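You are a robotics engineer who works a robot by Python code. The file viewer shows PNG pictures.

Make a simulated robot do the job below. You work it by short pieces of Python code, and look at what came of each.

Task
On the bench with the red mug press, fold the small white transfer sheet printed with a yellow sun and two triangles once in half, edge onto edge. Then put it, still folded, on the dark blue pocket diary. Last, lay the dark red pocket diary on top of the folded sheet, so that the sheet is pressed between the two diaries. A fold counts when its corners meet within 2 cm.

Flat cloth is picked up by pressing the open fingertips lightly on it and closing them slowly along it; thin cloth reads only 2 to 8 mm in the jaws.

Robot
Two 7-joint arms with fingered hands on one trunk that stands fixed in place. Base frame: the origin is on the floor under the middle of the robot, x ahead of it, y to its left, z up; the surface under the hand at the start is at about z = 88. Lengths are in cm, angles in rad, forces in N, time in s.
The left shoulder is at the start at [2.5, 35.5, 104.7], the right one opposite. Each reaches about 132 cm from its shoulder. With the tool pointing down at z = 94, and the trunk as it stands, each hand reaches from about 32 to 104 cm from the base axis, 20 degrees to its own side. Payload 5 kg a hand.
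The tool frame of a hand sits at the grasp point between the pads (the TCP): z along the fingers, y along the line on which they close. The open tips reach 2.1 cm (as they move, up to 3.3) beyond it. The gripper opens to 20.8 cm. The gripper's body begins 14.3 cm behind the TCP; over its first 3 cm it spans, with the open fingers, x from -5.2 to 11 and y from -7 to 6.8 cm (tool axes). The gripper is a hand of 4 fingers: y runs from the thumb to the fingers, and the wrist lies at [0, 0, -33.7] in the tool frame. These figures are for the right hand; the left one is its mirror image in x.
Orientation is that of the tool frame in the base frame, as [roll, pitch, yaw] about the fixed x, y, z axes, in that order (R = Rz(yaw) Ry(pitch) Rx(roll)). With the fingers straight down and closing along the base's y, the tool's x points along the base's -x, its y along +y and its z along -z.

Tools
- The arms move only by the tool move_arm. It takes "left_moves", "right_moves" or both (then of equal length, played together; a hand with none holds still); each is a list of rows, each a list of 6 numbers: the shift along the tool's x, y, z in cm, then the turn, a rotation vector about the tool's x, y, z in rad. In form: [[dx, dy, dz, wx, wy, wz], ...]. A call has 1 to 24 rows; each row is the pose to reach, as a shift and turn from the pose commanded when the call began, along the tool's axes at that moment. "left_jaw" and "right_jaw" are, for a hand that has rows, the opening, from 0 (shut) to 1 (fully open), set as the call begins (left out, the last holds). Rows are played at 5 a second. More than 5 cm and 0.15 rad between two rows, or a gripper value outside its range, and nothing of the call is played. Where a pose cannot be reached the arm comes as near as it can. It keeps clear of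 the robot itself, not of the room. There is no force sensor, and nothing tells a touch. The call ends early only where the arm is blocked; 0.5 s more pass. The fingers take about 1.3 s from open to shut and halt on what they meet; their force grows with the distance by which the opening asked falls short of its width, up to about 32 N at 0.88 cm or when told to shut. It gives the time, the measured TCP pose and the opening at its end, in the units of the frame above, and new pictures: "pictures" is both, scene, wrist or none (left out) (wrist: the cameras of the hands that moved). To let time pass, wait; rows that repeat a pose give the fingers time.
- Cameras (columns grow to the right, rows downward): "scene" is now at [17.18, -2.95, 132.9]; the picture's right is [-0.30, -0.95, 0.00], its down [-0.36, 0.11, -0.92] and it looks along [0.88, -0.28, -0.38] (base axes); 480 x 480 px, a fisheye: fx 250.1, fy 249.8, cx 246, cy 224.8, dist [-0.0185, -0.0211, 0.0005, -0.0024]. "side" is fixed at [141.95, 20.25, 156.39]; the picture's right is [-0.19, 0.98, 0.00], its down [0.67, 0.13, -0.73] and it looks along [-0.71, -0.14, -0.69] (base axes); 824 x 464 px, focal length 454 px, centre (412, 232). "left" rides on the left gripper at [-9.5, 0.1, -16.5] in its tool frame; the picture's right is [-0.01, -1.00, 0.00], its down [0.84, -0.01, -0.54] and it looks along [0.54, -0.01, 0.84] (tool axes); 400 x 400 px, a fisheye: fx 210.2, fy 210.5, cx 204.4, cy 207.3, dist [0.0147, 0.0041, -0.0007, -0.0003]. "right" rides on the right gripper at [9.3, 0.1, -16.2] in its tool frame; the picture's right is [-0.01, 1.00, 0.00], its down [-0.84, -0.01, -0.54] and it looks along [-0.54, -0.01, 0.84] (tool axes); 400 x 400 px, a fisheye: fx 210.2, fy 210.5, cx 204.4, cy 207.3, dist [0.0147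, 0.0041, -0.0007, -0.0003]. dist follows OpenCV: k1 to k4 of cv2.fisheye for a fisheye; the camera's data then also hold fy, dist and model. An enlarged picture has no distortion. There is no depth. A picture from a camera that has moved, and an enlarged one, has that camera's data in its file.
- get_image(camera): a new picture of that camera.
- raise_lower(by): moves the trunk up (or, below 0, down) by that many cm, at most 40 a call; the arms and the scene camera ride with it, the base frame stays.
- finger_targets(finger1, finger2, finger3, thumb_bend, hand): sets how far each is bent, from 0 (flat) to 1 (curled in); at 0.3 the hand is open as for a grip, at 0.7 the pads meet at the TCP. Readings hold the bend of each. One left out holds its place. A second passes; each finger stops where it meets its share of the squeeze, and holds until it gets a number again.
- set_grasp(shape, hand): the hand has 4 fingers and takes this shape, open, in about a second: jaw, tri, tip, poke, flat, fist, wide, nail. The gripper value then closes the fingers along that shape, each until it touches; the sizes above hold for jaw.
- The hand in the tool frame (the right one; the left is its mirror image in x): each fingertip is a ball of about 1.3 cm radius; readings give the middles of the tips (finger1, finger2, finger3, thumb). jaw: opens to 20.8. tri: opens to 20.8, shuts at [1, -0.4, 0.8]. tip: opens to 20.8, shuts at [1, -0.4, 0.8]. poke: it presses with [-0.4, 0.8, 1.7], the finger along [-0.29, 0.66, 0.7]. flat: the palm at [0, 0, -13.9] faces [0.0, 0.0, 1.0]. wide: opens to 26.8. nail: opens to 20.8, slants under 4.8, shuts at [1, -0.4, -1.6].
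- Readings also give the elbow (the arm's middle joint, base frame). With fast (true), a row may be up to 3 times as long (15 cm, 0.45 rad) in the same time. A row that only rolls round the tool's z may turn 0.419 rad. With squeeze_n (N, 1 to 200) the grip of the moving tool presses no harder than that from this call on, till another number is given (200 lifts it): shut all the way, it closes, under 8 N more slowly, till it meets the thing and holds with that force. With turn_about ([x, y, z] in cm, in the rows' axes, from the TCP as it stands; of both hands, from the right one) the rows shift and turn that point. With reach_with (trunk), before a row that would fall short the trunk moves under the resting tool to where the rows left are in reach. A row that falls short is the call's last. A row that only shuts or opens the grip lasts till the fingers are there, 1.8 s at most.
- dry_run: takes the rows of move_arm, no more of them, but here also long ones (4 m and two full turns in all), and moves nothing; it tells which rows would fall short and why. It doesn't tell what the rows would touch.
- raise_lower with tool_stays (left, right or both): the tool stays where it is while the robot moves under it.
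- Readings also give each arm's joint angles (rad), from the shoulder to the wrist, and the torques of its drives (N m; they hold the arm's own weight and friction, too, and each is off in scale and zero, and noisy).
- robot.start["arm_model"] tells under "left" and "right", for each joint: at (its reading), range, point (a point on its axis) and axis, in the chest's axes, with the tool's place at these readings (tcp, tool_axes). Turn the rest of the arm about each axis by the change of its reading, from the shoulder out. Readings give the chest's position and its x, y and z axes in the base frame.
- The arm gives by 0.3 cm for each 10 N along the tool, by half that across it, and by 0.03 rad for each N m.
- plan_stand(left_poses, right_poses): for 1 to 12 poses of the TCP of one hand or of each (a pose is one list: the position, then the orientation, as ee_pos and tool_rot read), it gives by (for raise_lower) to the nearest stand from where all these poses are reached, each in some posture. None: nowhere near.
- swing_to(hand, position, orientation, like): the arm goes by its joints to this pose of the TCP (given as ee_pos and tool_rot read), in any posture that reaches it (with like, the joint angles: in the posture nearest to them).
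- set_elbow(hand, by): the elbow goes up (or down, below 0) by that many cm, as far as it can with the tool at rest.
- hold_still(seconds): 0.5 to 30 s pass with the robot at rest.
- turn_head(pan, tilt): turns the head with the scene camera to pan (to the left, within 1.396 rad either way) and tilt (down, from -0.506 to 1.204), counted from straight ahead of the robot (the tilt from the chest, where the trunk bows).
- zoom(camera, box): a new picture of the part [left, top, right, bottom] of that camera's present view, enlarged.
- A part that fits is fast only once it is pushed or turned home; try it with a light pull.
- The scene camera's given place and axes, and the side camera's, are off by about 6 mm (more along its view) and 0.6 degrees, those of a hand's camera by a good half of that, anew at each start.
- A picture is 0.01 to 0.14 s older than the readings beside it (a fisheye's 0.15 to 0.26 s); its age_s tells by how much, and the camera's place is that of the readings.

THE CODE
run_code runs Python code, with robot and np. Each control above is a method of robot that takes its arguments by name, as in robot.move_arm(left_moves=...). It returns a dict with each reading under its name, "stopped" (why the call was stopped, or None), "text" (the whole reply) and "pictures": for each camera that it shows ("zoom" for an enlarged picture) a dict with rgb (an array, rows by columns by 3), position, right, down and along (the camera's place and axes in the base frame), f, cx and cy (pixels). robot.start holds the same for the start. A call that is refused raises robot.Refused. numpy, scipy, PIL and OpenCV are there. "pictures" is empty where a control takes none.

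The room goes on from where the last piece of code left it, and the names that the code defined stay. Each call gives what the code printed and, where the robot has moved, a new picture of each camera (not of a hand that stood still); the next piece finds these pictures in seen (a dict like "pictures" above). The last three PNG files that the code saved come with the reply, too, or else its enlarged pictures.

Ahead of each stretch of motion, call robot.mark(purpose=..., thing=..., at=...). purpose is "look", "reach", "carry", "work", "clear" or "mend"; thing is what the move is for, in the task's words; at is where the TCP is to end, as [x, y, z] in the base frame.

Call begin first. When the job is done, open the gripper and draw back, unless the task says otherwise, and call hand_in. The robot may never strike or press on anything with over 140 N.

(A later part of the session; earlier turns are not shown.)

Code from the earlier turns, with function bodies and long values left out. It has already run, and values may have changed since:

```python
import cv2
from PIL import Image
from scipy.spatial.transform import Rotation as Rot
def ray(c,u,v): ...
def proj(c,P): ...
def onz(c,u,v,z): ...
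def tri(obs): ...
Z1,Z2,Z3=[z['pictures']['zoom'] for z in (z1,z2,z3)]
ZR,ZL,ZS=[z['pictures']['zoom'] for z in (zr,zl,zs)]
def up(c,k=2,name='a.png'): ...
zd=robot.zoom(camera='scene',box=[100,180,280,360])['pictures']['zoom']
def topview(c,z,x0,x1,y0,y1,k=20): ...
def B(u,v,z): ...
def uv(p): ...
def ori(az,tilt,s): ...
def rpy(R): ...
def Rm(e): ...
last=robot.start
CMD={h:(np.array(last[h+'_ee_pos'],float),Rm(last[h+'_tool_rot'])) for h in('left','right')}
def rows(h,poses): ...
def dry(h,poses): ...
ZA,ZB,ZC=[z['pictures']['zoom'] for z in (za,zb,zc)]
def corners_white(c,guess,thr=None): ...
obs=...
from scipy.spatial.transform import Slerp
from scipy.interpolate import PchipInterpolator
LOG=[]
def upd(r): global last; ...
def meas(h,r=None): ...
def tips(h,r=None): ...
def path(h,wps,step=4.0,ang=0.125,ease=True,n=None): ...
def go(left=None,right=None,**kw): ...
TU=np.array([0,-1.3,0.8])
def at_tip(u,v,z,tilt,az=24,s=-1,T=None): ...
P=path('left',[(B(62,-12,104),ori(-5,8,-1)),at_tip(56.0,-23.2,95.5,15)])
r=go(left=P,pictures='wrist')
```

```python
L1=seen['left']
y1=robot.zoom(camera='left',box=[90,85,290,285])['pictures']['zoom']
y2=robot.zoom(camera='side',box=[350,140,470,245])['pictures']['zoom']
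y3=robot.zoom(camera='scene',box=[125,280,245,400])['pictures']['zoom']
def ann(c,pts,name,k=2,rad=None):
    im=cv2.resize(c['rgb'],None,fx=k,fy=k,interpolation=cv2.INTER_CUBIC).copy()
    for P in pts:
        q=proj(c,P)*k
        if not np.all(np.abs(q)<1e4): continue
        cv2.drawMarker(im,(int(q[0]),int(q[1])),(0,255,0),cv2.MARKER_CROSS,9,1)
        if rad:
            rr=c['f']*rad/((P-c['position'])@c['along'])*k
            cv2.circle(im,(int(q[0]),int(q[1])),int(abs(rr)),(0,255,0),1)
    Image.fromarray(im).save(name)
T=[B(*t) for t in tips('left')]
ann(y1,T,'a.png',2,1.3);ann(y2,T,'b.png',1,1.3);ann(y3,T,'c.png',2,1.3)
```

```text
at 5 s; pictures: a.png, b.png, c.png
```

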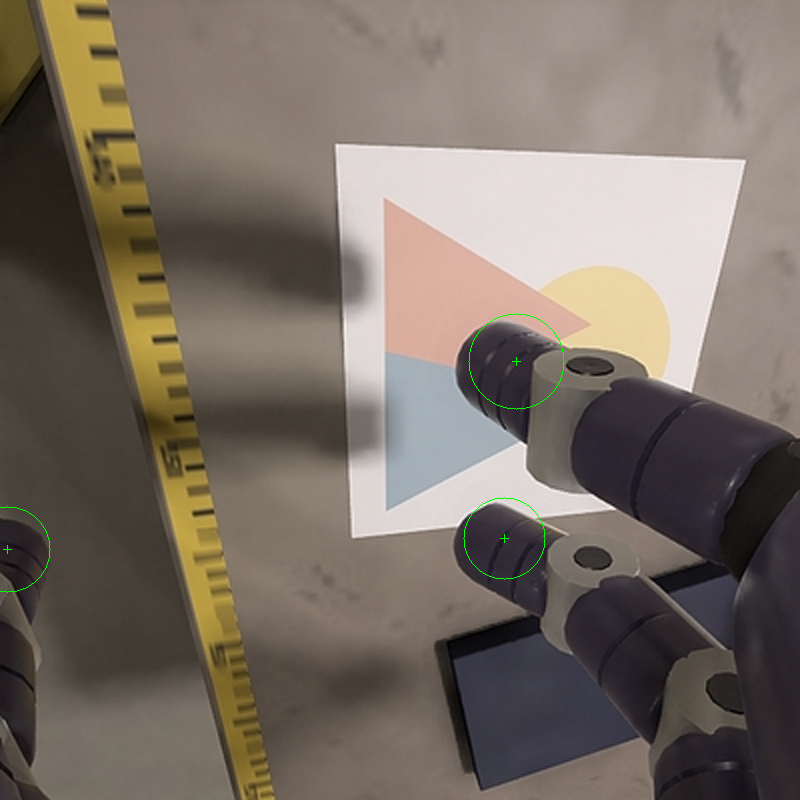

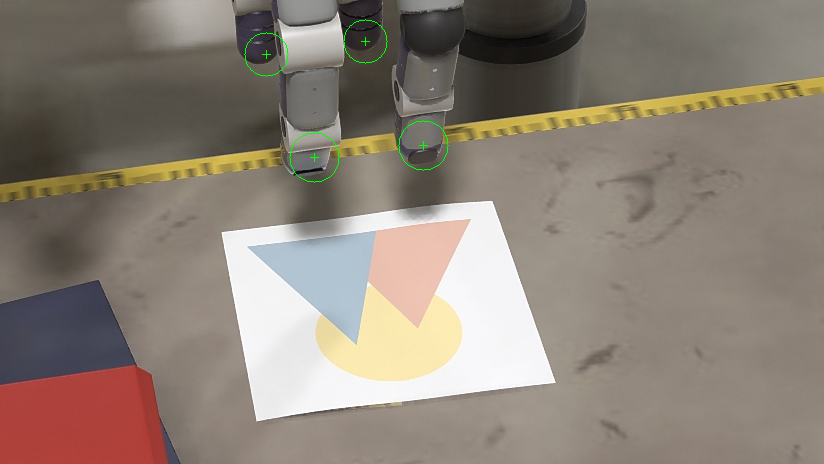

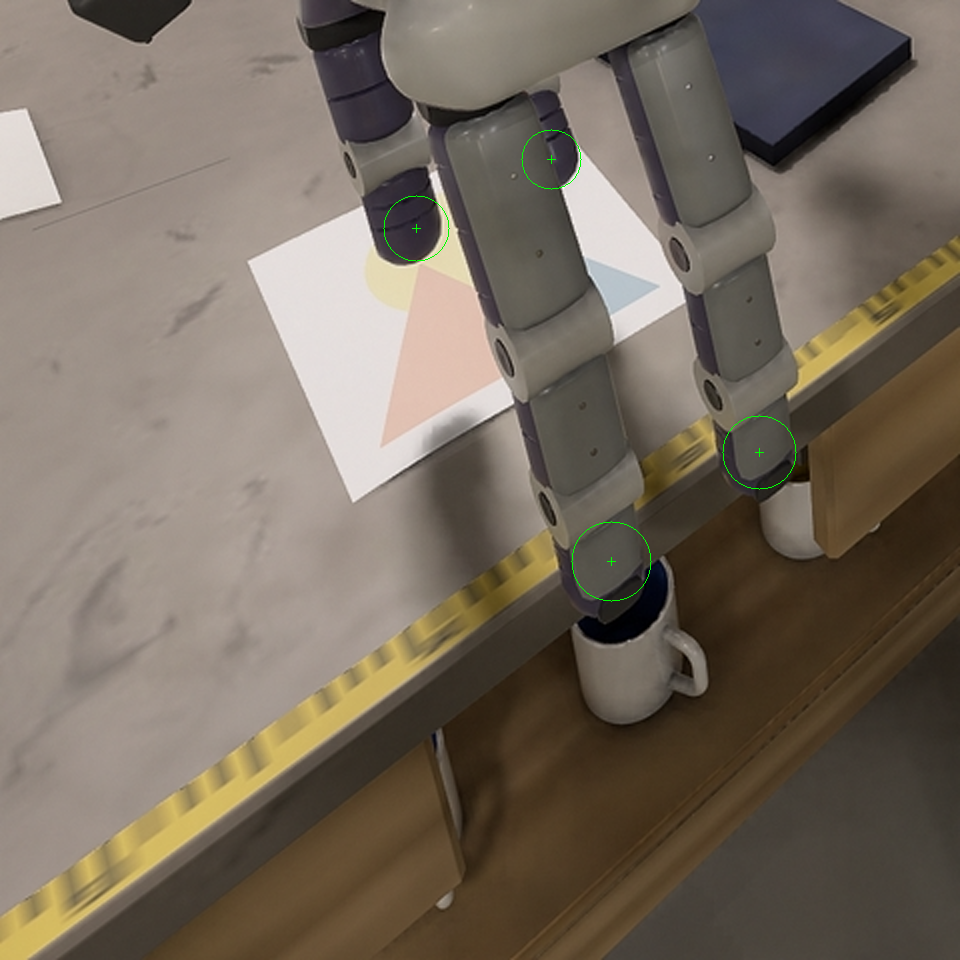

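```python
from scipy.optimize import least_squares
OFF={k:np.zeros(6) for k in('side','scene','left','right')}
def fix(c,name,off=None):
    o=OFF[name] if off is None else off
    A=np.column_stack([c['right'],c['down'],c['along']]);A2=A@Rot.from_rotvec(o[3:]).as_matrix()
    d=dict(c);d['position']=c['position']+A@o[:3];d['right'],d['down'],d['along']=A2.T;return d
OB=[] # (cam name, cam, point name, u,v, sigma px)
for k,o in obs.items():
    for (c,u,v),nm in zip(o,('side','scene','right','left')): OB.append((nm,c,k,u,v,1.2))
for k,p in dict(NL=(335,144),FL=(745,160),NR=(352,538),pinkL=(384,198),blueR=(387,511),pinkT=(591,325),BNL=(448,641),BNR=(482,790)).items(): OB.append(('left',y1,k,p[0]/2,p[1]/2,0.8))
for k,p in dict(pinkL=(549,87),blueR=(169,133),pinkT=(459,271),blueT=(356,300)).items(): OB.append(('side',ZA,k,*p,1.5))
for k,p in dict(pinkL=(200,298),blueR=(400,183),pinkT=(229,167),blueT=(274,134)).items(): OB.append(('scene',ZS,k,*p,1.2))
for k,p in dict(pinkL=(253,127),blueR=(145,175),pinkT=(211,221),blueT=(187,238),BNL=(85,229),BNR=(17,271),BFL=(128,328)).items(): OB.append(('right',ZR,k,*p,1.5))
for k,p in dict(BNL=(281,183),BNR=(79,233),BFL=(369,380)).items(): OB.append(('side',Z1,k,*p,1.2))
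for k,p in dict(BNL=(690,569),BNR=(801,478),BFR=(642,399),BFL=(524,466),RNR=(367,384),RNL=(215,427),RFL=(192,338),RFR=(328,305)).items(): OB.append(('scene',zd,k,p[0]/2,p[1]/2,1.0))
for k,p in dict(BNL=(240,284),BNR=(345,240),BFR=(370,93),BFL=(241,157)).items(): OB.append(('left',ZL,k,*p,1.2))
for k,p in dict(RNR=(275,90),RNL=(494,77),RFL=(548,382),RFR=(292,401)).items(): OB.append(('side',Z3,k,*p,1.2))
KN={'t0':T[0],'t1':T[1],'t2':T[2],'t3':T[3]}
FB=[('left',y1,'t3',503/2,366/2,2.5),('left',y1,'t2',494/2,541/2,2.5),
    ('side',y2,'t0',361,36,4),('side',y2,'t1',260,45,4),('side',y2,'t2',307,151,4),('side',y2,'t3',420,144,4),
    ('scene',y3,'t3',406/2,232/2,2.5),('scene',y3,'t0',600/2,577/2,3),('scene',y3,'t1',750/2,462/2,3)]
names=sorted({o[2] for o in OB});cams=list(OFF)
X0=np.concatenate([np.zeros(24)]+[tri([(o[1],o[3],o[4]) for o in OB if o[2]==n])[0] for n in names])
def res(X):
    off={c:X[6*i:6*i+6] for i,c in enumerate(cams)};pts=dict(zip(names,X[24:].reshape(-1,3)));pts.update(KN)
    r=[]
    for nm,c,k,u,v,s in OB+FB: r+=list((proj(fix(c,nm,off[nm]),pts[k])-[u,v])/s)
    for c in cams:
        f=1 if c in('side','scene') else 0.55
        r+=list(off[c]/(f*np.array([.5,.5,.8,.009,.009,.009])))
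    return np.array(r)
sol=least_squares(res,X0,loss='soft_l1')
for i,c in enumerate(cams): OFF[c]=sol.x[6*i:6*i+6];print(c,OFF[c][:3],np.degrees(OFF[c][3:]))
PT=dict(zip(names,sol.x[24:].reshape(-1,3)))
for n in names: print(n,PT[n],uv(PT[n]))
print('rms',np.sqrt(np.mean(res(sol.x)**2)))
zt=np.mean([PT[k][2] for k in('NL','NR','FL','FR')])-0.15
print('edge',[uv(onz(fix(y1,'left'),p[0]/2,p[1]/2,zt)) for p in [(30,0),(135,400),(238,800),(40,0),(142,400),(111,0),(191,400)]])
# finger joints in tool frame
pL,RL=meas('left')
for nm,p,x in [('tip',(503,366),-2.9),('dist joint',(590,366),-4.1),('tip2',(494,541),2.85),('dj2',(592,558),1.65),('mj2',(728,692),1.55)]:
    o,d=ray(fix(y1,'left'),p[0]/2,p[1]/2);o=RL.T@(o-pL);d=RL.T@d;print(nm,o+d*(x-o[0])/d[0])
```

```text
side [0.38 0.06 0.14] [-0.16 -0.06 -0.17]
scene [ 0.31 -0.39  0.09] [-0.33 -0.08  0.44]
left [ 0.21 -0.06 -0.57] [-0.13  0.52  0.05]
right [-0.    0.29 -1.29] [-0.04  0.06  0.05]
BFL [80.1  -2.55 89.52] [ 72.14 -34.91  89.52]
BFR [ 85.97 -11.79  89.5 ] [ 73.74 -45.74  89.5 ]
BNL [ 66.53 -11.45  89.39] [ 56.12 -37.52  89.39]
BNR [ 72.72 -20.49  89.61] [ 58.1  -48.3   89.61]
FL [68.25 12.89 88.18] [ 67.59 -15.99  88.18]
FR [73.89 -1.07 88.17] [ 67.07 -31.03  88.17]
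NL [54.3   7.25 88.2 ] [ 52.56 -15.46  88.2 ]
NR [59.95 -6.67 88.25] [ 52.06 -30.48  88.25]
RFL [107.97  23.52  89.43] [108.2  -22.43  89.43]
RFR [110.95  12.9   89.43] [106.61 -33.34  89.43]
RNL [92.52 19.24 89.37] [ 92.35 -20.05  89.37]
RNR [95.42  8.65 89.33] [ 90.69 -30.9   89.33]
blueR [60.91 -5.01 88.25] [ 53.61 -29.35  88.25]
blueT [67.57  2.56 88.29] [ 62.77 -25.15  88.29]
pinkL [56.28  6.41 88.31] [ 54.02 -17.04  88.31]
pinkT [65.61  5.31 88.24] [ 62.1  -21.83  88.24]
rms 1.0400390516470952
edge [array([ 44.89, -12.11,  88.05]), array([ 44.93, -23.49,  88.05]), array([ 44.94, -46.51,  88.05]), array([ 45.12, -12.1 ,  88.05]), array([ 45.16, -23.51,  88.05]), array([ 46.86, -12.03,  88.05]), array([ 46.76, -23.66,  88.05])]
tip [-2.9  -1.41  0.89]
dist joint [-4.1  -3.2  -2.12]
tip2 [ 2.85 -1.37  0.59]
dj2 [ 1.65 -3.97 -1.84]
mj2 [ 1.55 -6.15 -6.76]
at 5 s; pictures: none, as the robot has not moved
```

```python
ZT=88.05;UE=44.9
tq0=np.array(last['left_joint torques'])
P=path('left',[at_tip(56.15,-23.1,91.2,29,az=22.5),at_tip(56.15,-23.1,89.4,31,az=22.5)],step=1.2,ang=0.06)
print(len(P),dry('left',P)['text'])
r=go(left=P,pictures='wrist')
print(r['left_bend'],r['left_fingertips'],r['left_joint angles'],r['left_joint torques']);print(tips('left'))
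y1b=robot.zoom(camera='left',box=[140,130,280,270])['pictures']['zoom']
y2b=robot.zoom(camera='side',box=[355,160,455,240])['pictures']['zoom']
```

```text
8 every row is in reach
left fingertips at the last pose, as now bent (base frame): [[47.2, -0.8, 82.6], [49.4, -6.1, 82.6], [61.7, -1.0, 89.5], [59.5, 4.3, 89.4]]
left t 7.5 tcp uvz [ 54.59 -22.99  89.63] err [-0.04  0.07  0.21] rot err [-0.004, -0.001, -0.003] open 13.49
[0.18, 0.18, 0.7, 0.7] [[-2.91, 13.7, -0.08], [2.9, 13.71, -0.04], [2.82, -1.28, 0.72], [-2.89, -1.35, 0.87]] [2.426, 0.063, -2.021, 2.0, -1.372, 1.244, 2.14] [45.59, 10.62, 13.8, -13.27, -1.14, 0.58, 0.76]
[[ 42.89 -19.77  82.64]
 [ 42.73 -25.58  82.62]
 [ 55.97 -25.85  89.68]
 [ 56.28 -20.15  89.57]]
at 7 s; pictures: scene, left, side, 035_zoom.png, 036_zoom.png
```

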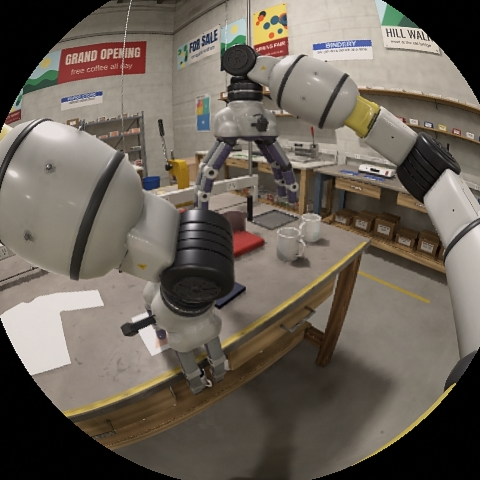

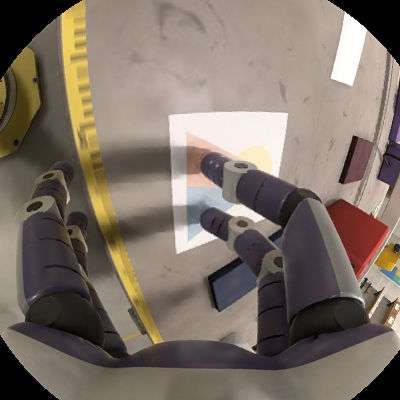

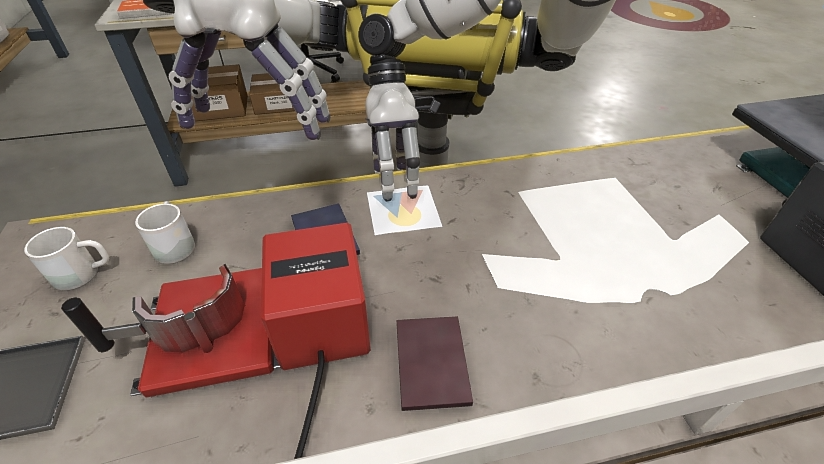

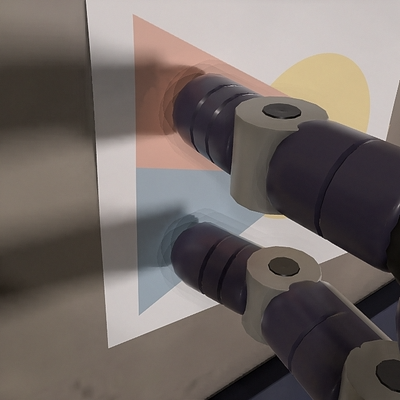

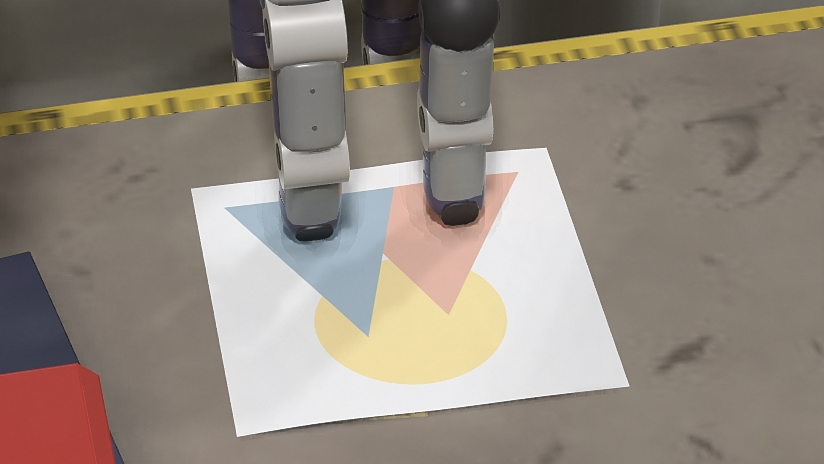

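```python
def warp(src,dst):
    H,Wd=dst['rgb'].shape[:2]
    u,v=np.meshgrid(np.arange(Wd),np.arange(H))
    uu=(u-dst['cx'])/dst['f']*src['f']+src['cx'];vv=(v-dst['cy'])/dst['f']*src['f']+src['cy']
    return cv2.remap(src['rgb'],uu.astype('f4'),vv.astype('f4'),cv2.INTER_CUBIC)
a=warp(ZA,y2b).astype(int);b=y2b['rgb'].astype(int)
Image.fromarray(np.clip(128+2*(b-a),0,255).astype('u1')).save('a.png')
c=fix(y1b,'left')
for k,p in dict(NR=(107,348),pinkL=(133,14),blueR=(139,316)).items():
    print(k,proj(c,PT[k]),p,[ (uv(q),e) for q,e in [tri([(c,*p)]+[(fix(o[1],o[0]),o[3],o[4]) for o in OB if o[2]==k])]])
ann(c,[B(*t) for t in tips('left')]+[B(t[0],t[1],ZT+0.15) for t in tips('left')[2:]],'b.png',2)
ann(fix(y2b,'side'),[B(*t) for t in tips('left')],'c.png',1,1.3)
```

```text
NR [108.88 349.56] (107, 348) [(array([ 52.04, -30.47,  88.23]), [0.08, 0.01, 0.04, 0.0, 0.02, 0.04])]
pinkL [133.36  17.17] (133, 14) [(array([ 54.01, -17.03,  88.28]), [0.08, 0.02, 0.03, 0.04, 0.09])]
blueR [139.87 316.81] (139, 316) [(array([ 53.61, -29.31,  88.26]), [0.04, 0.03, 0.06, 0.03, 0.09])]
at 7 s; pictures: a.png, b.png, c.png
```

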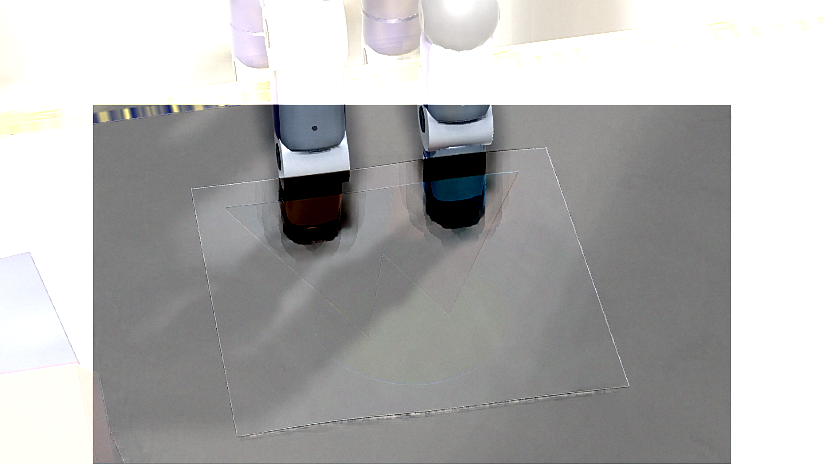

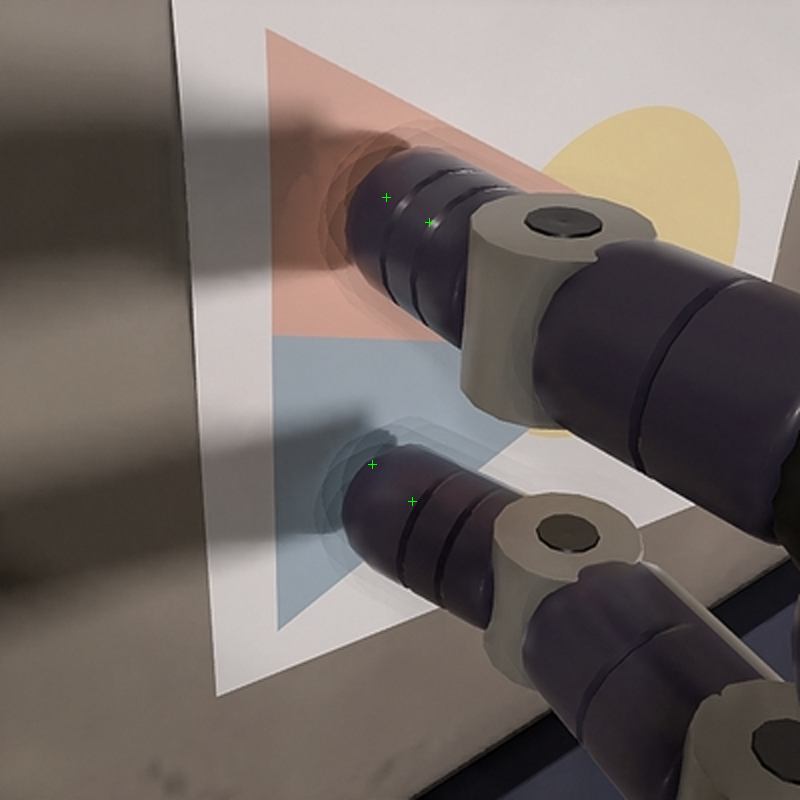

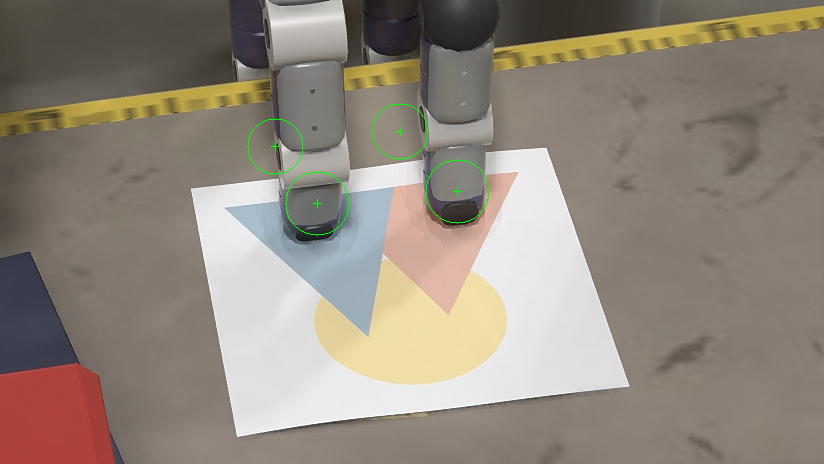

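```python
def st(h='left'):
    print(last[h+'_bend'],last[h+'_fingertips'],'tq',last[h+'_joint torques']);print(tips(h))
r=go(left=[at_tip(56.15,-23.1,89.1,31,az=22.5)]);st()
y2c=robot.zoom(camera='side',box=[355,160,455,240])['pictures']['zoom']
Image.fromarray(np.clip(128+2*(y2c['rgb'].astype(int)-y2b['rgb']),0,255).astype('u1')).save('a.png')
```

```text
left t 8.1 tcp uvz [ 54.45 -23.16  89.44] err [-0.18 -0.1   0.32] rot err [-0.006, -0.002, -0.003] open 13.49
[0.18, 0.18, 0.7, 0.7] [[-2.91, 13.7, -0.08], [2.9, 13.71, -0.04], [2.82, -1.28, 0.72], [-2.89, -1.35, 0.87]] tq [43.48, 9.06, 12.51, -10.61, -0.6, 0.38, 0.75]
[[ 42.75 -19.95  82.44]
 [ 42.59 -25.76  82.44]
 [ 55.83 -26.02  89.5 ]
 [ 56.14 -20.32  89.37]]
at 8 s; pictures: scene, side, a.png
```

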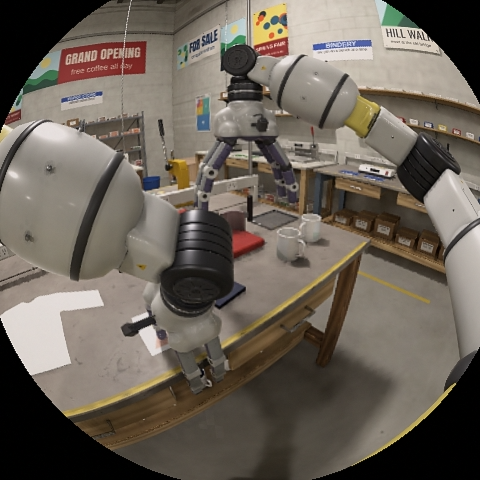

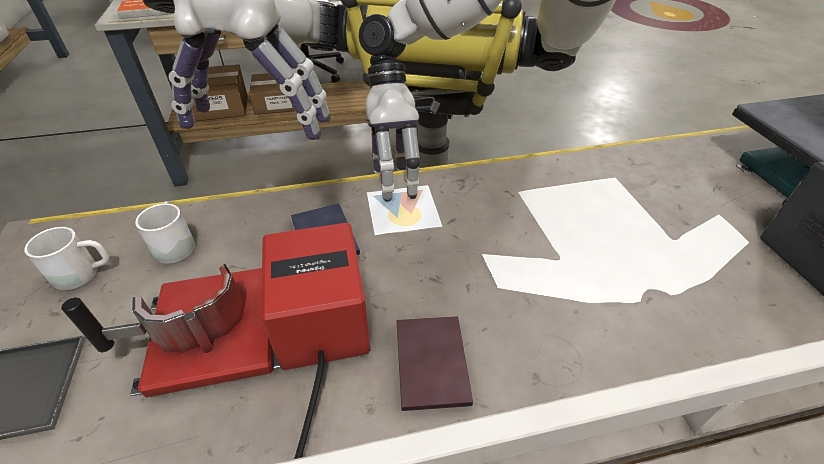

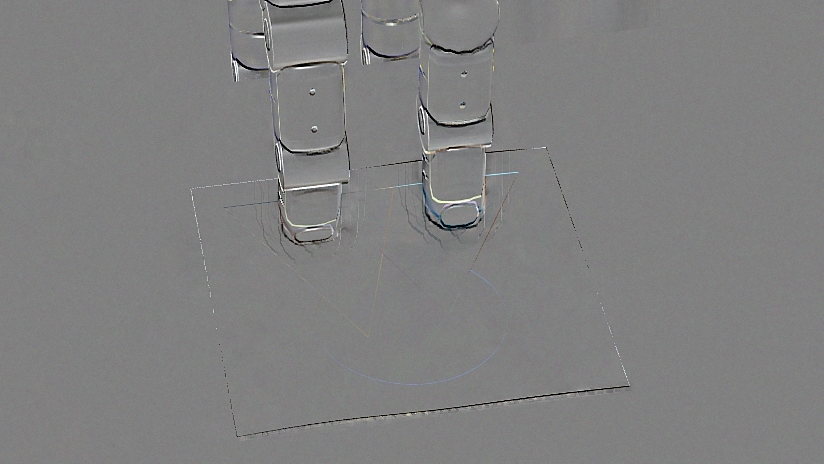

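```python
robot.mark(purpose='work',thing='small white transfer sheet',at=[float(x) for x in at_tip(45.8,-23.1,89.1,45)[0]])
P=path('left',[at_tip(51.5,-23.1,89.08,37,az=23.3)],n=5)
r=go(left=P,pictures='wrist');st()
y2d=robot.zoom(camera='side',box=[355,150,455,230])['pictures']['zoom']
```

```text
left t 9.6 tcp uvz [ 49.85 -23.15  89.21] err [-0.13 -0.07  0.27] rot err [0.002, -0.007, -0.002] open 13.5
[0.18, 0.18, 0.71, 0.7] [[-2.91, 13.7, -0.08], [2.9, 13.71, -0.04], [2.94, -1.01, 0.72], [-2.89, -1.35, 0.87]] tq [37.8, 13.17, 9.74, -10.21, -0.07, 0.83, 0.72]
[[ 38.96 -20.09  80.95]
 [ 38.9  -25.9   80.92]
 [ 51.05 -26.11  89.25]
 [ 51.5  -20.28  89.34]]
at 10 s; pictures: scene, left, side, 042_zoom.png
```

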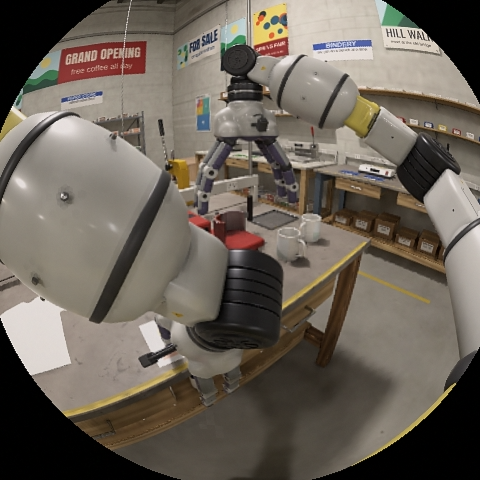

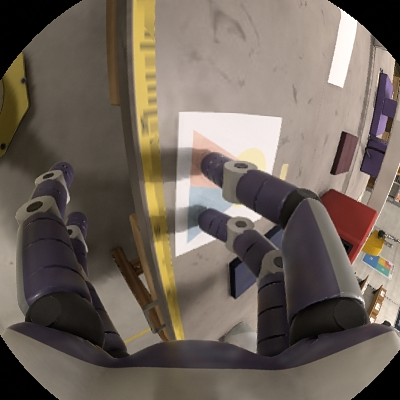

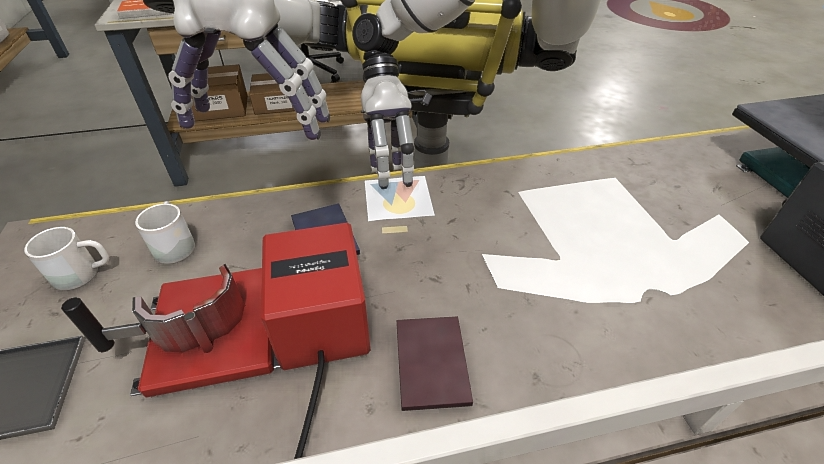

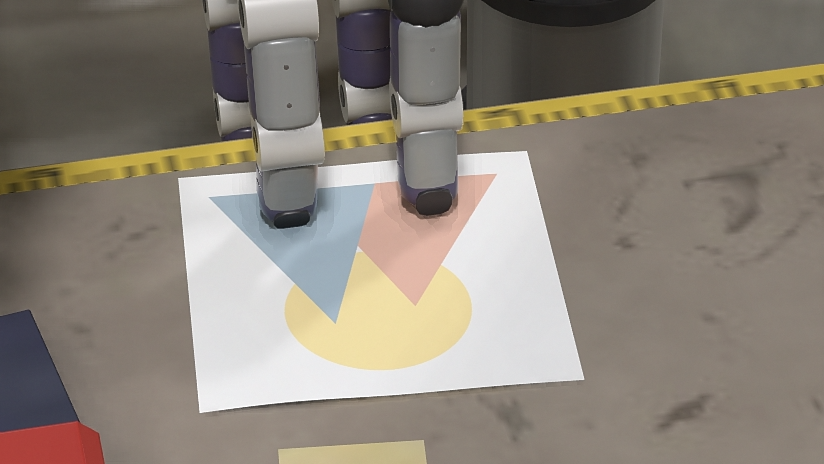

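```python
c=fix(y2d,'side')
Q={k:uv(onz(c,*p,88.2)) for k,p in dict(NR=(178,178),NL=(527,151),FL=(584,379),FR=(200,412)).items()}
print(Q); d=Q['NL']-Q['NR']+Q['FL']-Q['FR'];print('turn',np.degrees(np.arctan2(-d[0],d[1])))
```

```text
{'NR': array([ 47.23, -30.32,  88.2 ]), 'NL': array([ 48.61, -15.31,  88.2 ]), 'FL': array([ 63.59, -16.72,  88.2 ]), 'FR': array([ 62.22, -31.67,  88.2 ])}
turn -5.260001692661709
at 10 s; pictures: none, as the robot has not moved
```

```python
P=path('left',[at_tip(45.85,-23.1,89.08,45,az=25)],n=6)
print(dry('left',P)['text'])
r=go(left=P,pictures='wrist');st()
y2e=robot.zoom(camera='side',box=[350,140,450,220])['pictures']['zoom']
y1e=robot.zoom(camera='left',box=[130,90,310,270])['pictures']['zoom']
```

```text
every row is in reach
left fingertips at the last pose, as now bent (base frame): [[39.8, -4.6, 79.2], [42.2, -9.9, 79.2], [52.2, -5.3, 89.0], [50.0, 0.1, 89.1]]
left t 11.3 tcp uvz [ 44.29 -23.18  88.93] err [-0.07 -0.05  0.2 ] rot err [0.001, -0.004, -0.003] open 13.55
[0.18, 0.18, 0.7, 0.7] [[-2.91, 13.7, -0.08], [2.9, 13.71, -0.04], [2.88, -1.29, 0.82], [-2.95, -1.38, 0.91]] tq [33.33, 19.92, 8.81, -10.33, -0.47, 1.58, 0.78]
[[ 34.55 -20.42  79.26]
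 [ 34.65 -26.23  79.23]
 [ 45.82 -26.04  89.27]
 [ 45.87 -20.2   89.27]]
at 11 s; pictures: scene, left, side, 046_zoom.png, 047_zoom.png
```

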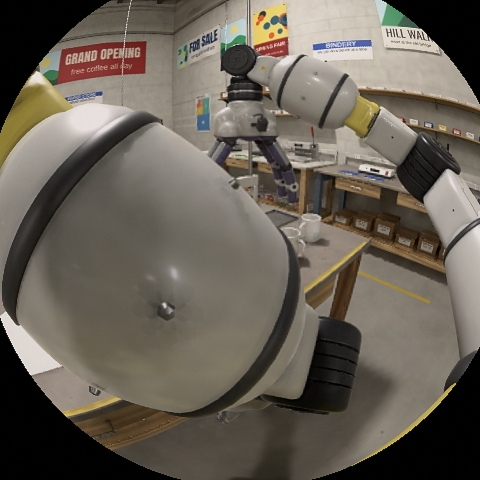

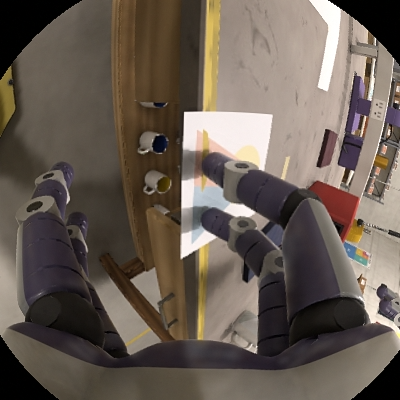

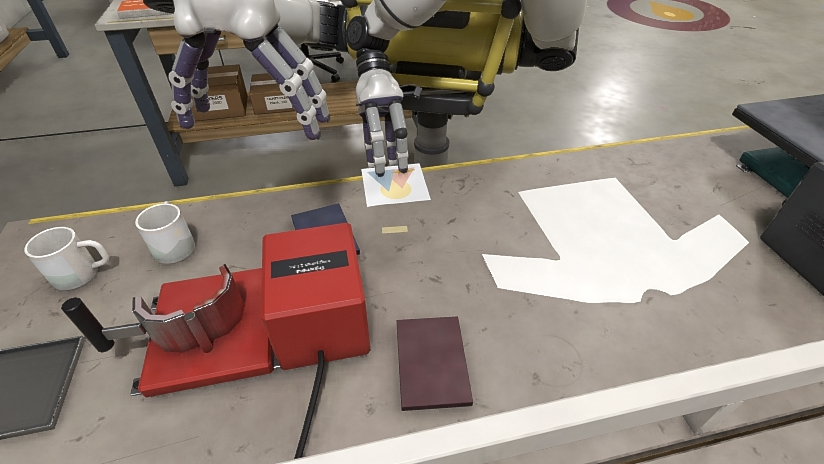

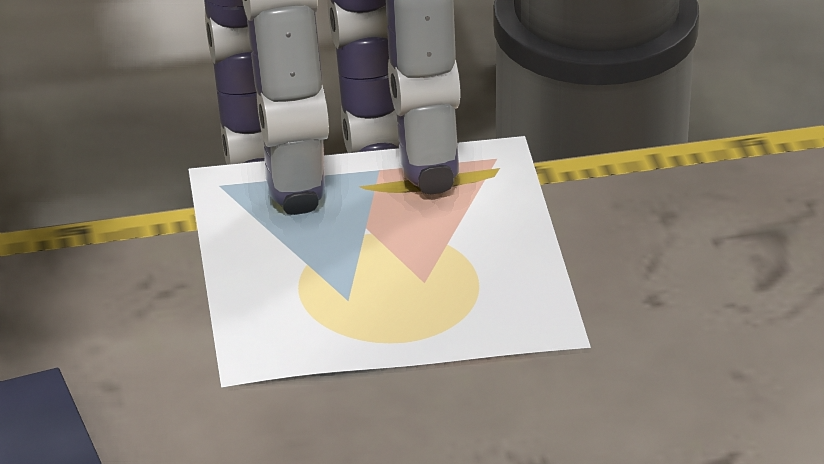

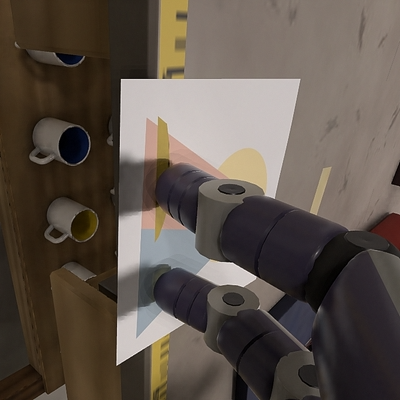

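```python
c=fix(y2e,'side');c2=fix(y1e,'left')
for k,a,b in [('NR',(189,168),(116,365)),('NL',(525,136),(121,79)),('FL',(591,347),(301,79))]:
    p,e=tri([(c,*a),(c2,*b)]);print(k,uv(p),e,uv(onz(c,*a,88.2)))
print(uv(onz(c,221,387,88.2)))
print('edge',[uv(onz(c2,*p,ZT)) for p in[(158,0),(156,70),(150,390)]])
```

```text
NR [ 42.36 -30.37  88.33] [0.03, 0.03] [ 42.14 -30.37  88.2 ]
NL [ 43.19 -15.39  88.34] [0.01, 0.01] [ 43.   -15.35  88.2 ]
FL [ 58.22 -16.24  88.36] [0.01, 0.01] [ 58.04 -16.17  88.2 ]
[ 57.24 -31.23  88.2 ]
edge [array([ 45.42, -12.74,  88.05]), array([ 45.4 , -15.19,  88.05]), array([ 45.5 , -35.26,  88.05])]
at 11 s; pictures: none, as the robot has not moved
```

```python
robot.mark(purpose='reach',thing='near edge of the small white transfer sheet',at=[float(x) for x in at_tip(45.3,-23.1,89.8,45,az=25)[0]])
r=go(left=[at_tip(45.3,-23.1,89.12,45,az=25),at_tip(45.3,-23.1,89.75,45,az=25)],squeeze_n=14);st()
r=upd(robot.finger_targets(finger1=0.73,finger2=0.73,hand='left'));st()
if min(r['left_bend'][:2])<0.66:
    r=upd(robot.hold_still(seconds=0.8));st()
print(r['left_opening'])
y2f=robot.zoom(camera='side',box=[350,140,450,220])['pictures']['zoom']
y1f=robot.zoom(camera='left',box=[130,90,310,270])['pictures']['zoom']
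```

```text
left t 12.0 tcp uvz [ 43.69 -23.17  89.41] err [-0.12 -0.05  0.01] rot err [-0.001, 0.003, -0.001] open 13.49
[0.18, 0.18, 0.7, 0.7] [[-2.91, 13.7, -0.08], [2.9, 13.71, -0.04], [2.88, -1.29, 0.82], [-2.88, -1.32, 0.91]] tq [34.56, 21.74, 8.0, -11.2, -1.02, 1.93, 0.73]
[[ 33.87 -20.43  79.81]
 [ 33.99 -26.24  79.77]
 [ 45.23 -26.03  89.74]
 [ 45.22 -20.27  89.7 ]]
[0.33, 0.33, 0.7, 0.7] [[-2.86, 10.97, 1.04], [2.87, 10.98, 1.0], [2.88, -1.29, 0.82], [-2.88, -1.32, 0.91]] tq [34.24, 21.81, 7.95, -11.99, -0.94, 2.05, 0.67]
[[ 36.67 -20.47  80.9 ]
 [ 36.73 -26.2   80.93]
 [ 45.28 -26.05  89.74]
 [ 45.26 -20.29  89.69]]
[0.41, 0.41, 0.7, 0.7] [[-2.96, 8.74, 1.65], [2.95, 8.76, 1.44], [2.88, -1.29, 0.82], [-2.88, -1.32, 0.91]] tq [35.11, 22.01, 8.09, -11.34, -0.9, 2.17, 0.92]
[[ 38.67 -20.33  82.05]
 [ 38.62 -26.24  82.19]
 [ 45.28 -26.05  89.74]
 [ 45.26 -20.29  89.69]]
8.56
at 14 s; pictures: scene, left, side, 052_zoom.png, 053_zoom.png
```

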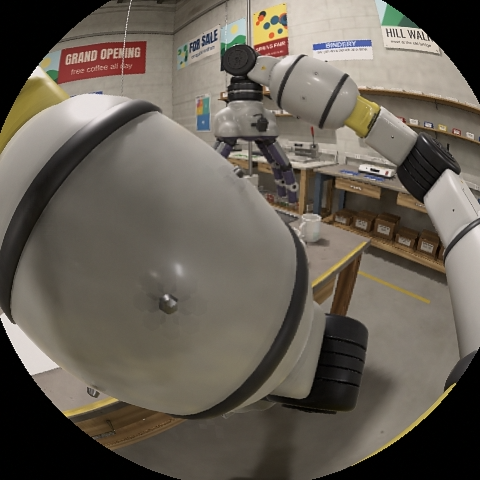

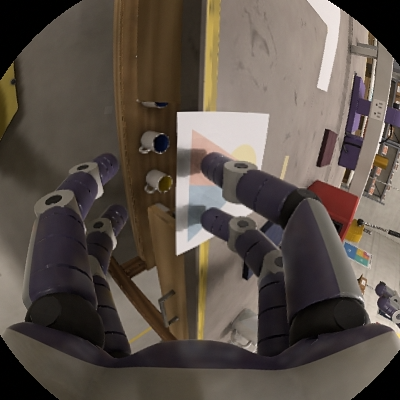

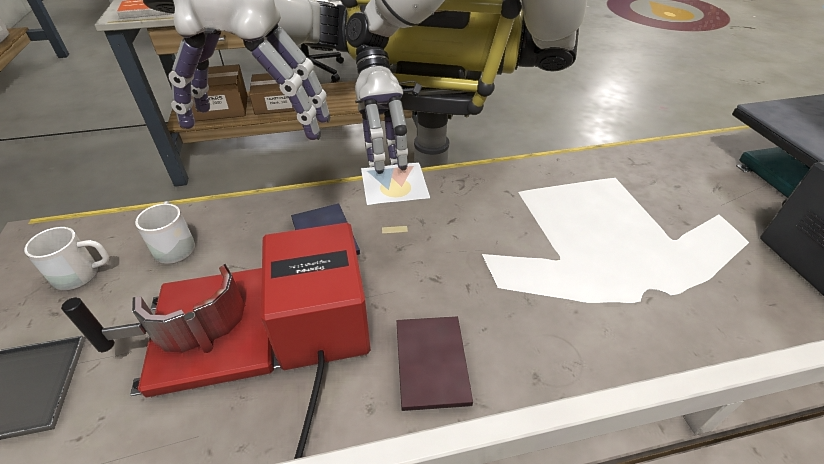

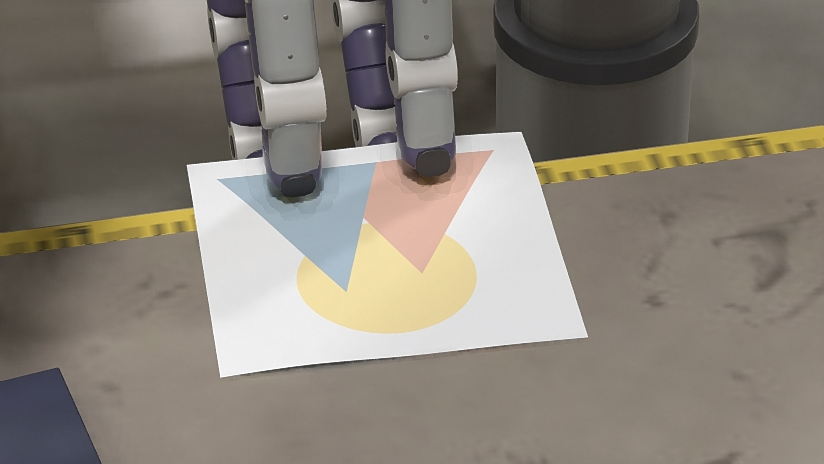

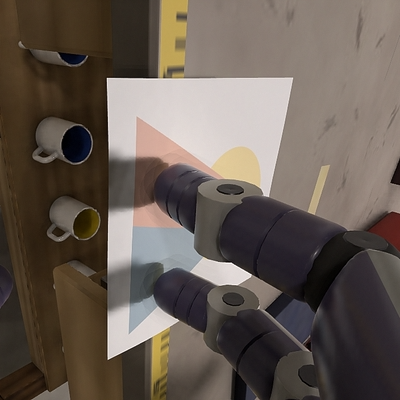

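```python
r=upd(robot.hold_still(seconds=2.2));st();print(r['left_opening'],r['clock'])
y2f=robot.zoom(camera='side',box=[350,140,450,220])['pictures']['zoom']
y1f=robot.zoom(camera='left',box=[130,90,310,270])['pictures']['zoom']
```

```text
[0.63, 0.63, 0.7, 0.7] [[-2.9, 2.76, 1.31], [2.91, 2.95, 1.17], [2.88, -1.29, 0.82], [-2.88, -1.32, 0.91]] tq [34.38, 20.95, 7.75, -11.51, -0.91, 2.0, 0.65]
[[ 42.66 -20.32  86.52]
 [ 42.53 -26.13  86.49]
 [ 45.28 -26.05  89.74]
 [ 45.26 -20.29  89.69]]
2.65 16.2
at 17 s; pictures: scene, left, side, 056_zoom.png, 057_zoom.png
```

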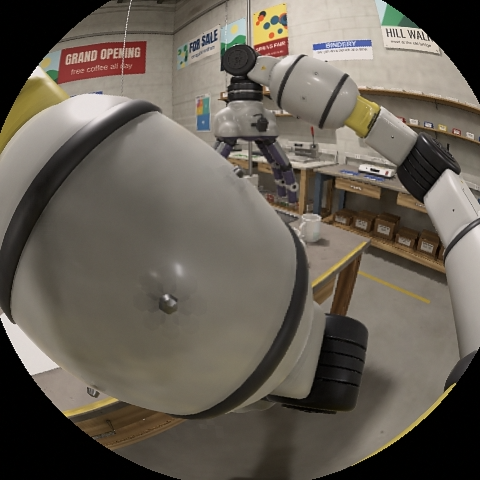

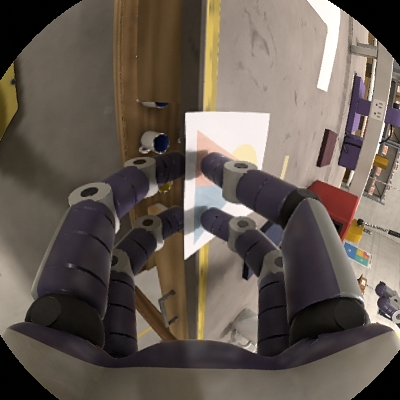

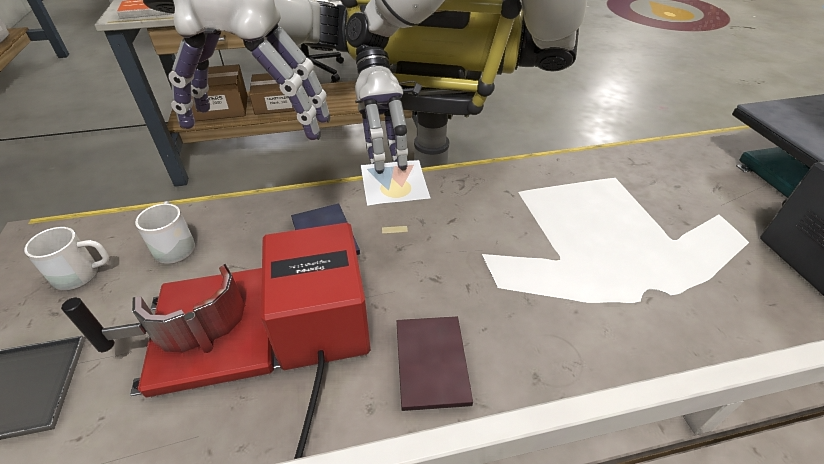

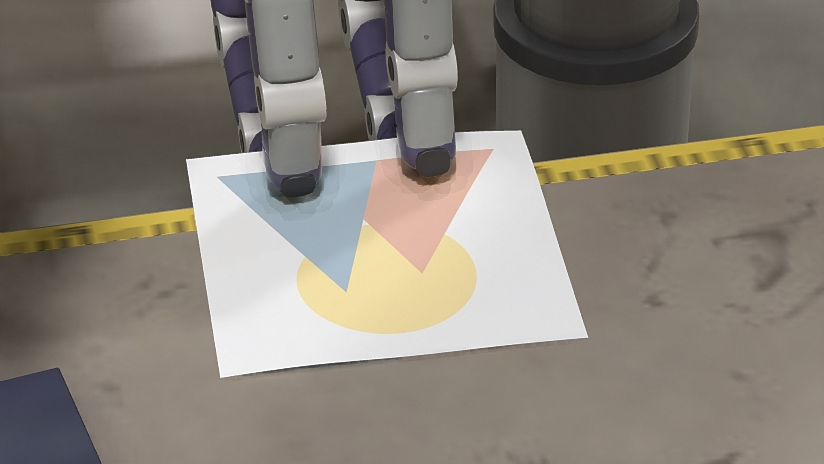

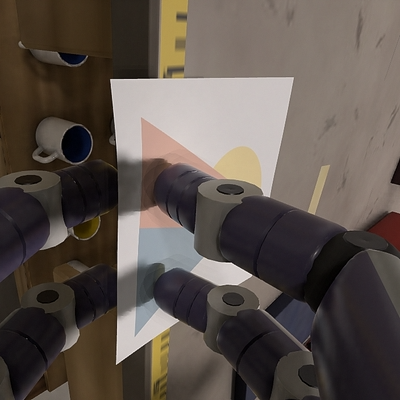

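```python
r=go(left=[CMD['left']],left_jaw=0.0);st();print(r['left_shape'])
y2f=robot.zoom(camera='side',box=[350,140,450,220])['pictures']['zoom']
y1f=robot.zoom(camera='left',box=[130,90,310,270])['pictures']['zoom']
```

```text
left t 19.6 tcp uvz [ 43.7  -23.19  89.44] err [-0.12 -0.06  0.04] rot err [0.001, 0.0, 0.0] open 0.02
[0.7, 0.71, 0.69, 0.7] [[-2.93, 1.07, 0.88], [2.91, 0.91, 0.96], [2.86, -1.58, 0.83], [-2.89, -1.49, 0.92]] tq [34.13, 21.21, 7.17, -10.77, -0.99, 1.9, 0.86]
[[ 43.51 -20.26  88.06]
 [ 43.78 -26.1   88.11]
 [ 45.45 -26.02  89.97]
 [ 45.35 -20.27  89.85]]
jaw
at 20 s; pictures: scene, left, side, 060_zoom.png, 061_zoom.png
```

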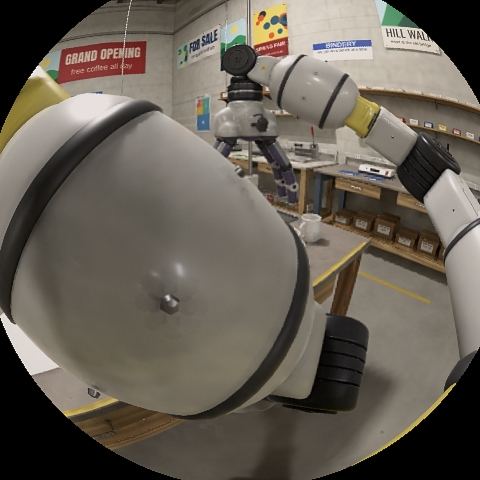

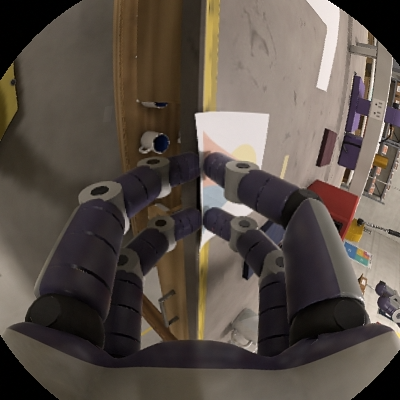

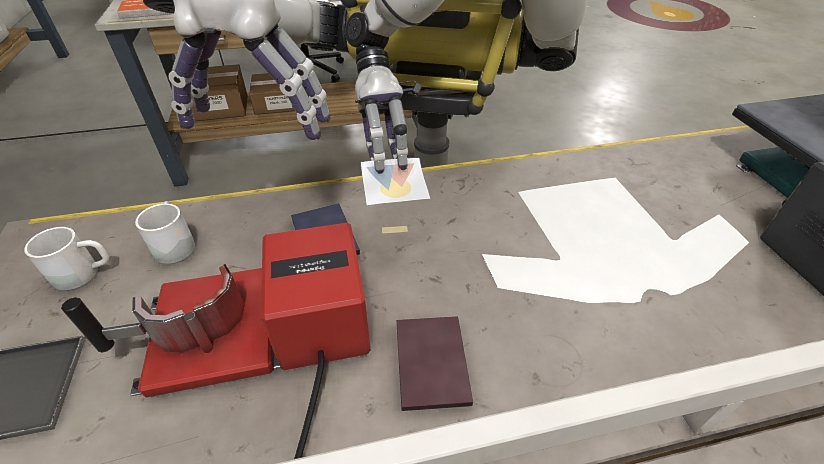

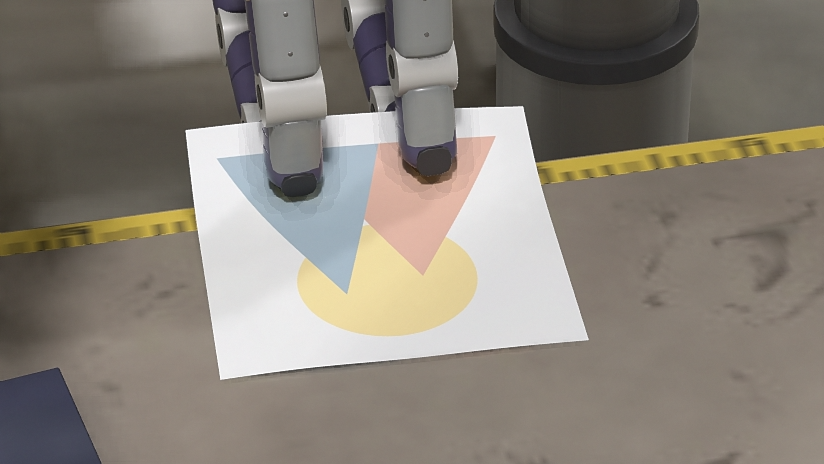

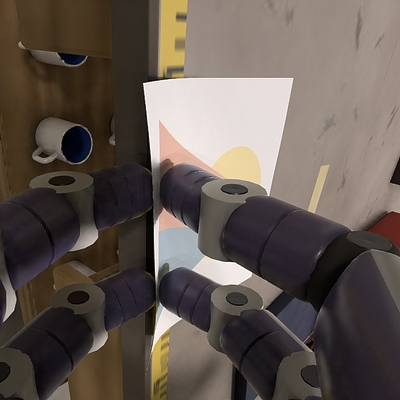

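```python
c=fix(y2f,'side');c2=fix(y1f,'left');pL,RL=meas('left')
for k,a,b in [('NL',(523,106),(144,83)),('FL',(589,340),(294,78)),('pinkL',(496,136),(159,120))]:
    p,e=tri([(c,*a),(c2,*b)]);print(k,uv(p),e,'tool',RL.T@(p-pL))
o,d=ray(c,186,129);o=RL.T@(o-pL);d=RL.T@d
for y in(0,-0.2,-0.4):print('NR tool',o+d*(y-o[1])/d[1])
print('FR',uv(onz(c,220,379,88.3)))
print(last['left_joint angles'],last['left_elbow'])
```

```text
NL [ 42.84 -15.36  89.7 ] [0.06, 0.06] tool [-7.85  0.33 -0.69]
FL [ 57.61 -16.1   88.22] [0.04, 0.04] tool [-6.83 -9.06 10.79]
pinkL [ 44.18 -16.92  89.24] [0.04, 0.04] tool [-6.26 -0.28  0.57]
NR tool [ 7.18  0.   -1.67]
NR tool [ 7.2  -0.2  -1.63]
NR tool [ 7.22 -0.4  -1.59]
FR [ 56.86 -31.21  88.3 ]
[2.562, -0.206, -1.922, 2.089, -1.365, 1.354, 2.503] [30.99, 21.78, 144.69]
at 20 s; pictures: none, as the robot has not moved
```

```python
PIN=np.array([-0.33,-0.25,0.87]);SK=Rot.from_euler('y',-3.7,degrees=True).as_matrix()
def at_pin(u,v,z,tilt,az=23,k=1.0):
    R=ori(az,tilt,-1)@Rot.from_euler('y',-3.7*k,degrees=True).as_matrix()
    return (B(u,v,z)-R@PIN,R)
print(uv(CMD['left'][0]+CMD['left'][1]@PIN))
robot.mark(purpose='work',thing='fold the small white transfer sheet',at=[float(x) for x in at_pin(52,-23.2,90.5,-45)[0]])
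P=path('left',[at_pin(44.3,-22.9,91.3,33,24,0.6),at_pin(44.8,-23.0,93.2,15),at_pin(46.0,-23.0,94.2,-5)],step=1.5,ang=0.11)
print(len(P),dry('left',P)['text'])
r=go(left=P,pictures='wrist');st()
y2g=robot.zoom(camera='side',box=[350,130,450,210])['pictures']['zoom']
y1g=robot.zoom(camera='left',box=[130,70,310,250])['pictures']['zoom']
y3g=robot.zoom(camera='scene',box=[135,300,235,400])['pictures']['zoom']
```

```text
[ 44.6  -22.78  88.96]
10 every row is in reach
left fingertips at the last pose, as now bent (base frame): [[49.2, -0.5, 94.6], [51.5, -5.8, 94.3], [53.7, -4.9, 94.0], [51.4, 0.4, 94.3]]
left t 22.7 tcp uvz [ 45.67 -23.51  95.18] err [-0.15 -0.12  0.11] rot err [-0.001, -0.0, 0.001] open 0.02
[0.71, 0.72, 0.69, 0.7] [[-2.91, 0.89, 0.81], [2.93, 0.71, 0.73], [2.91, -1.4, 0.86], [-2.96, -1.43, 0.87]] tq [51.78, 4.88, 19.82, -10.34, 1.42, -0.29, 1.06]
[[ 44.78 -20.54  94.64]
 [ 44.83 -26.37  94.33]
 [ 46.92 -26.38  94.02]
 [ 47.08 -20.52  94.38]]
at 23 s; pictures: scene, left, side, 065_zoom.png, 066_zoom.png, 067_zoom.png
```

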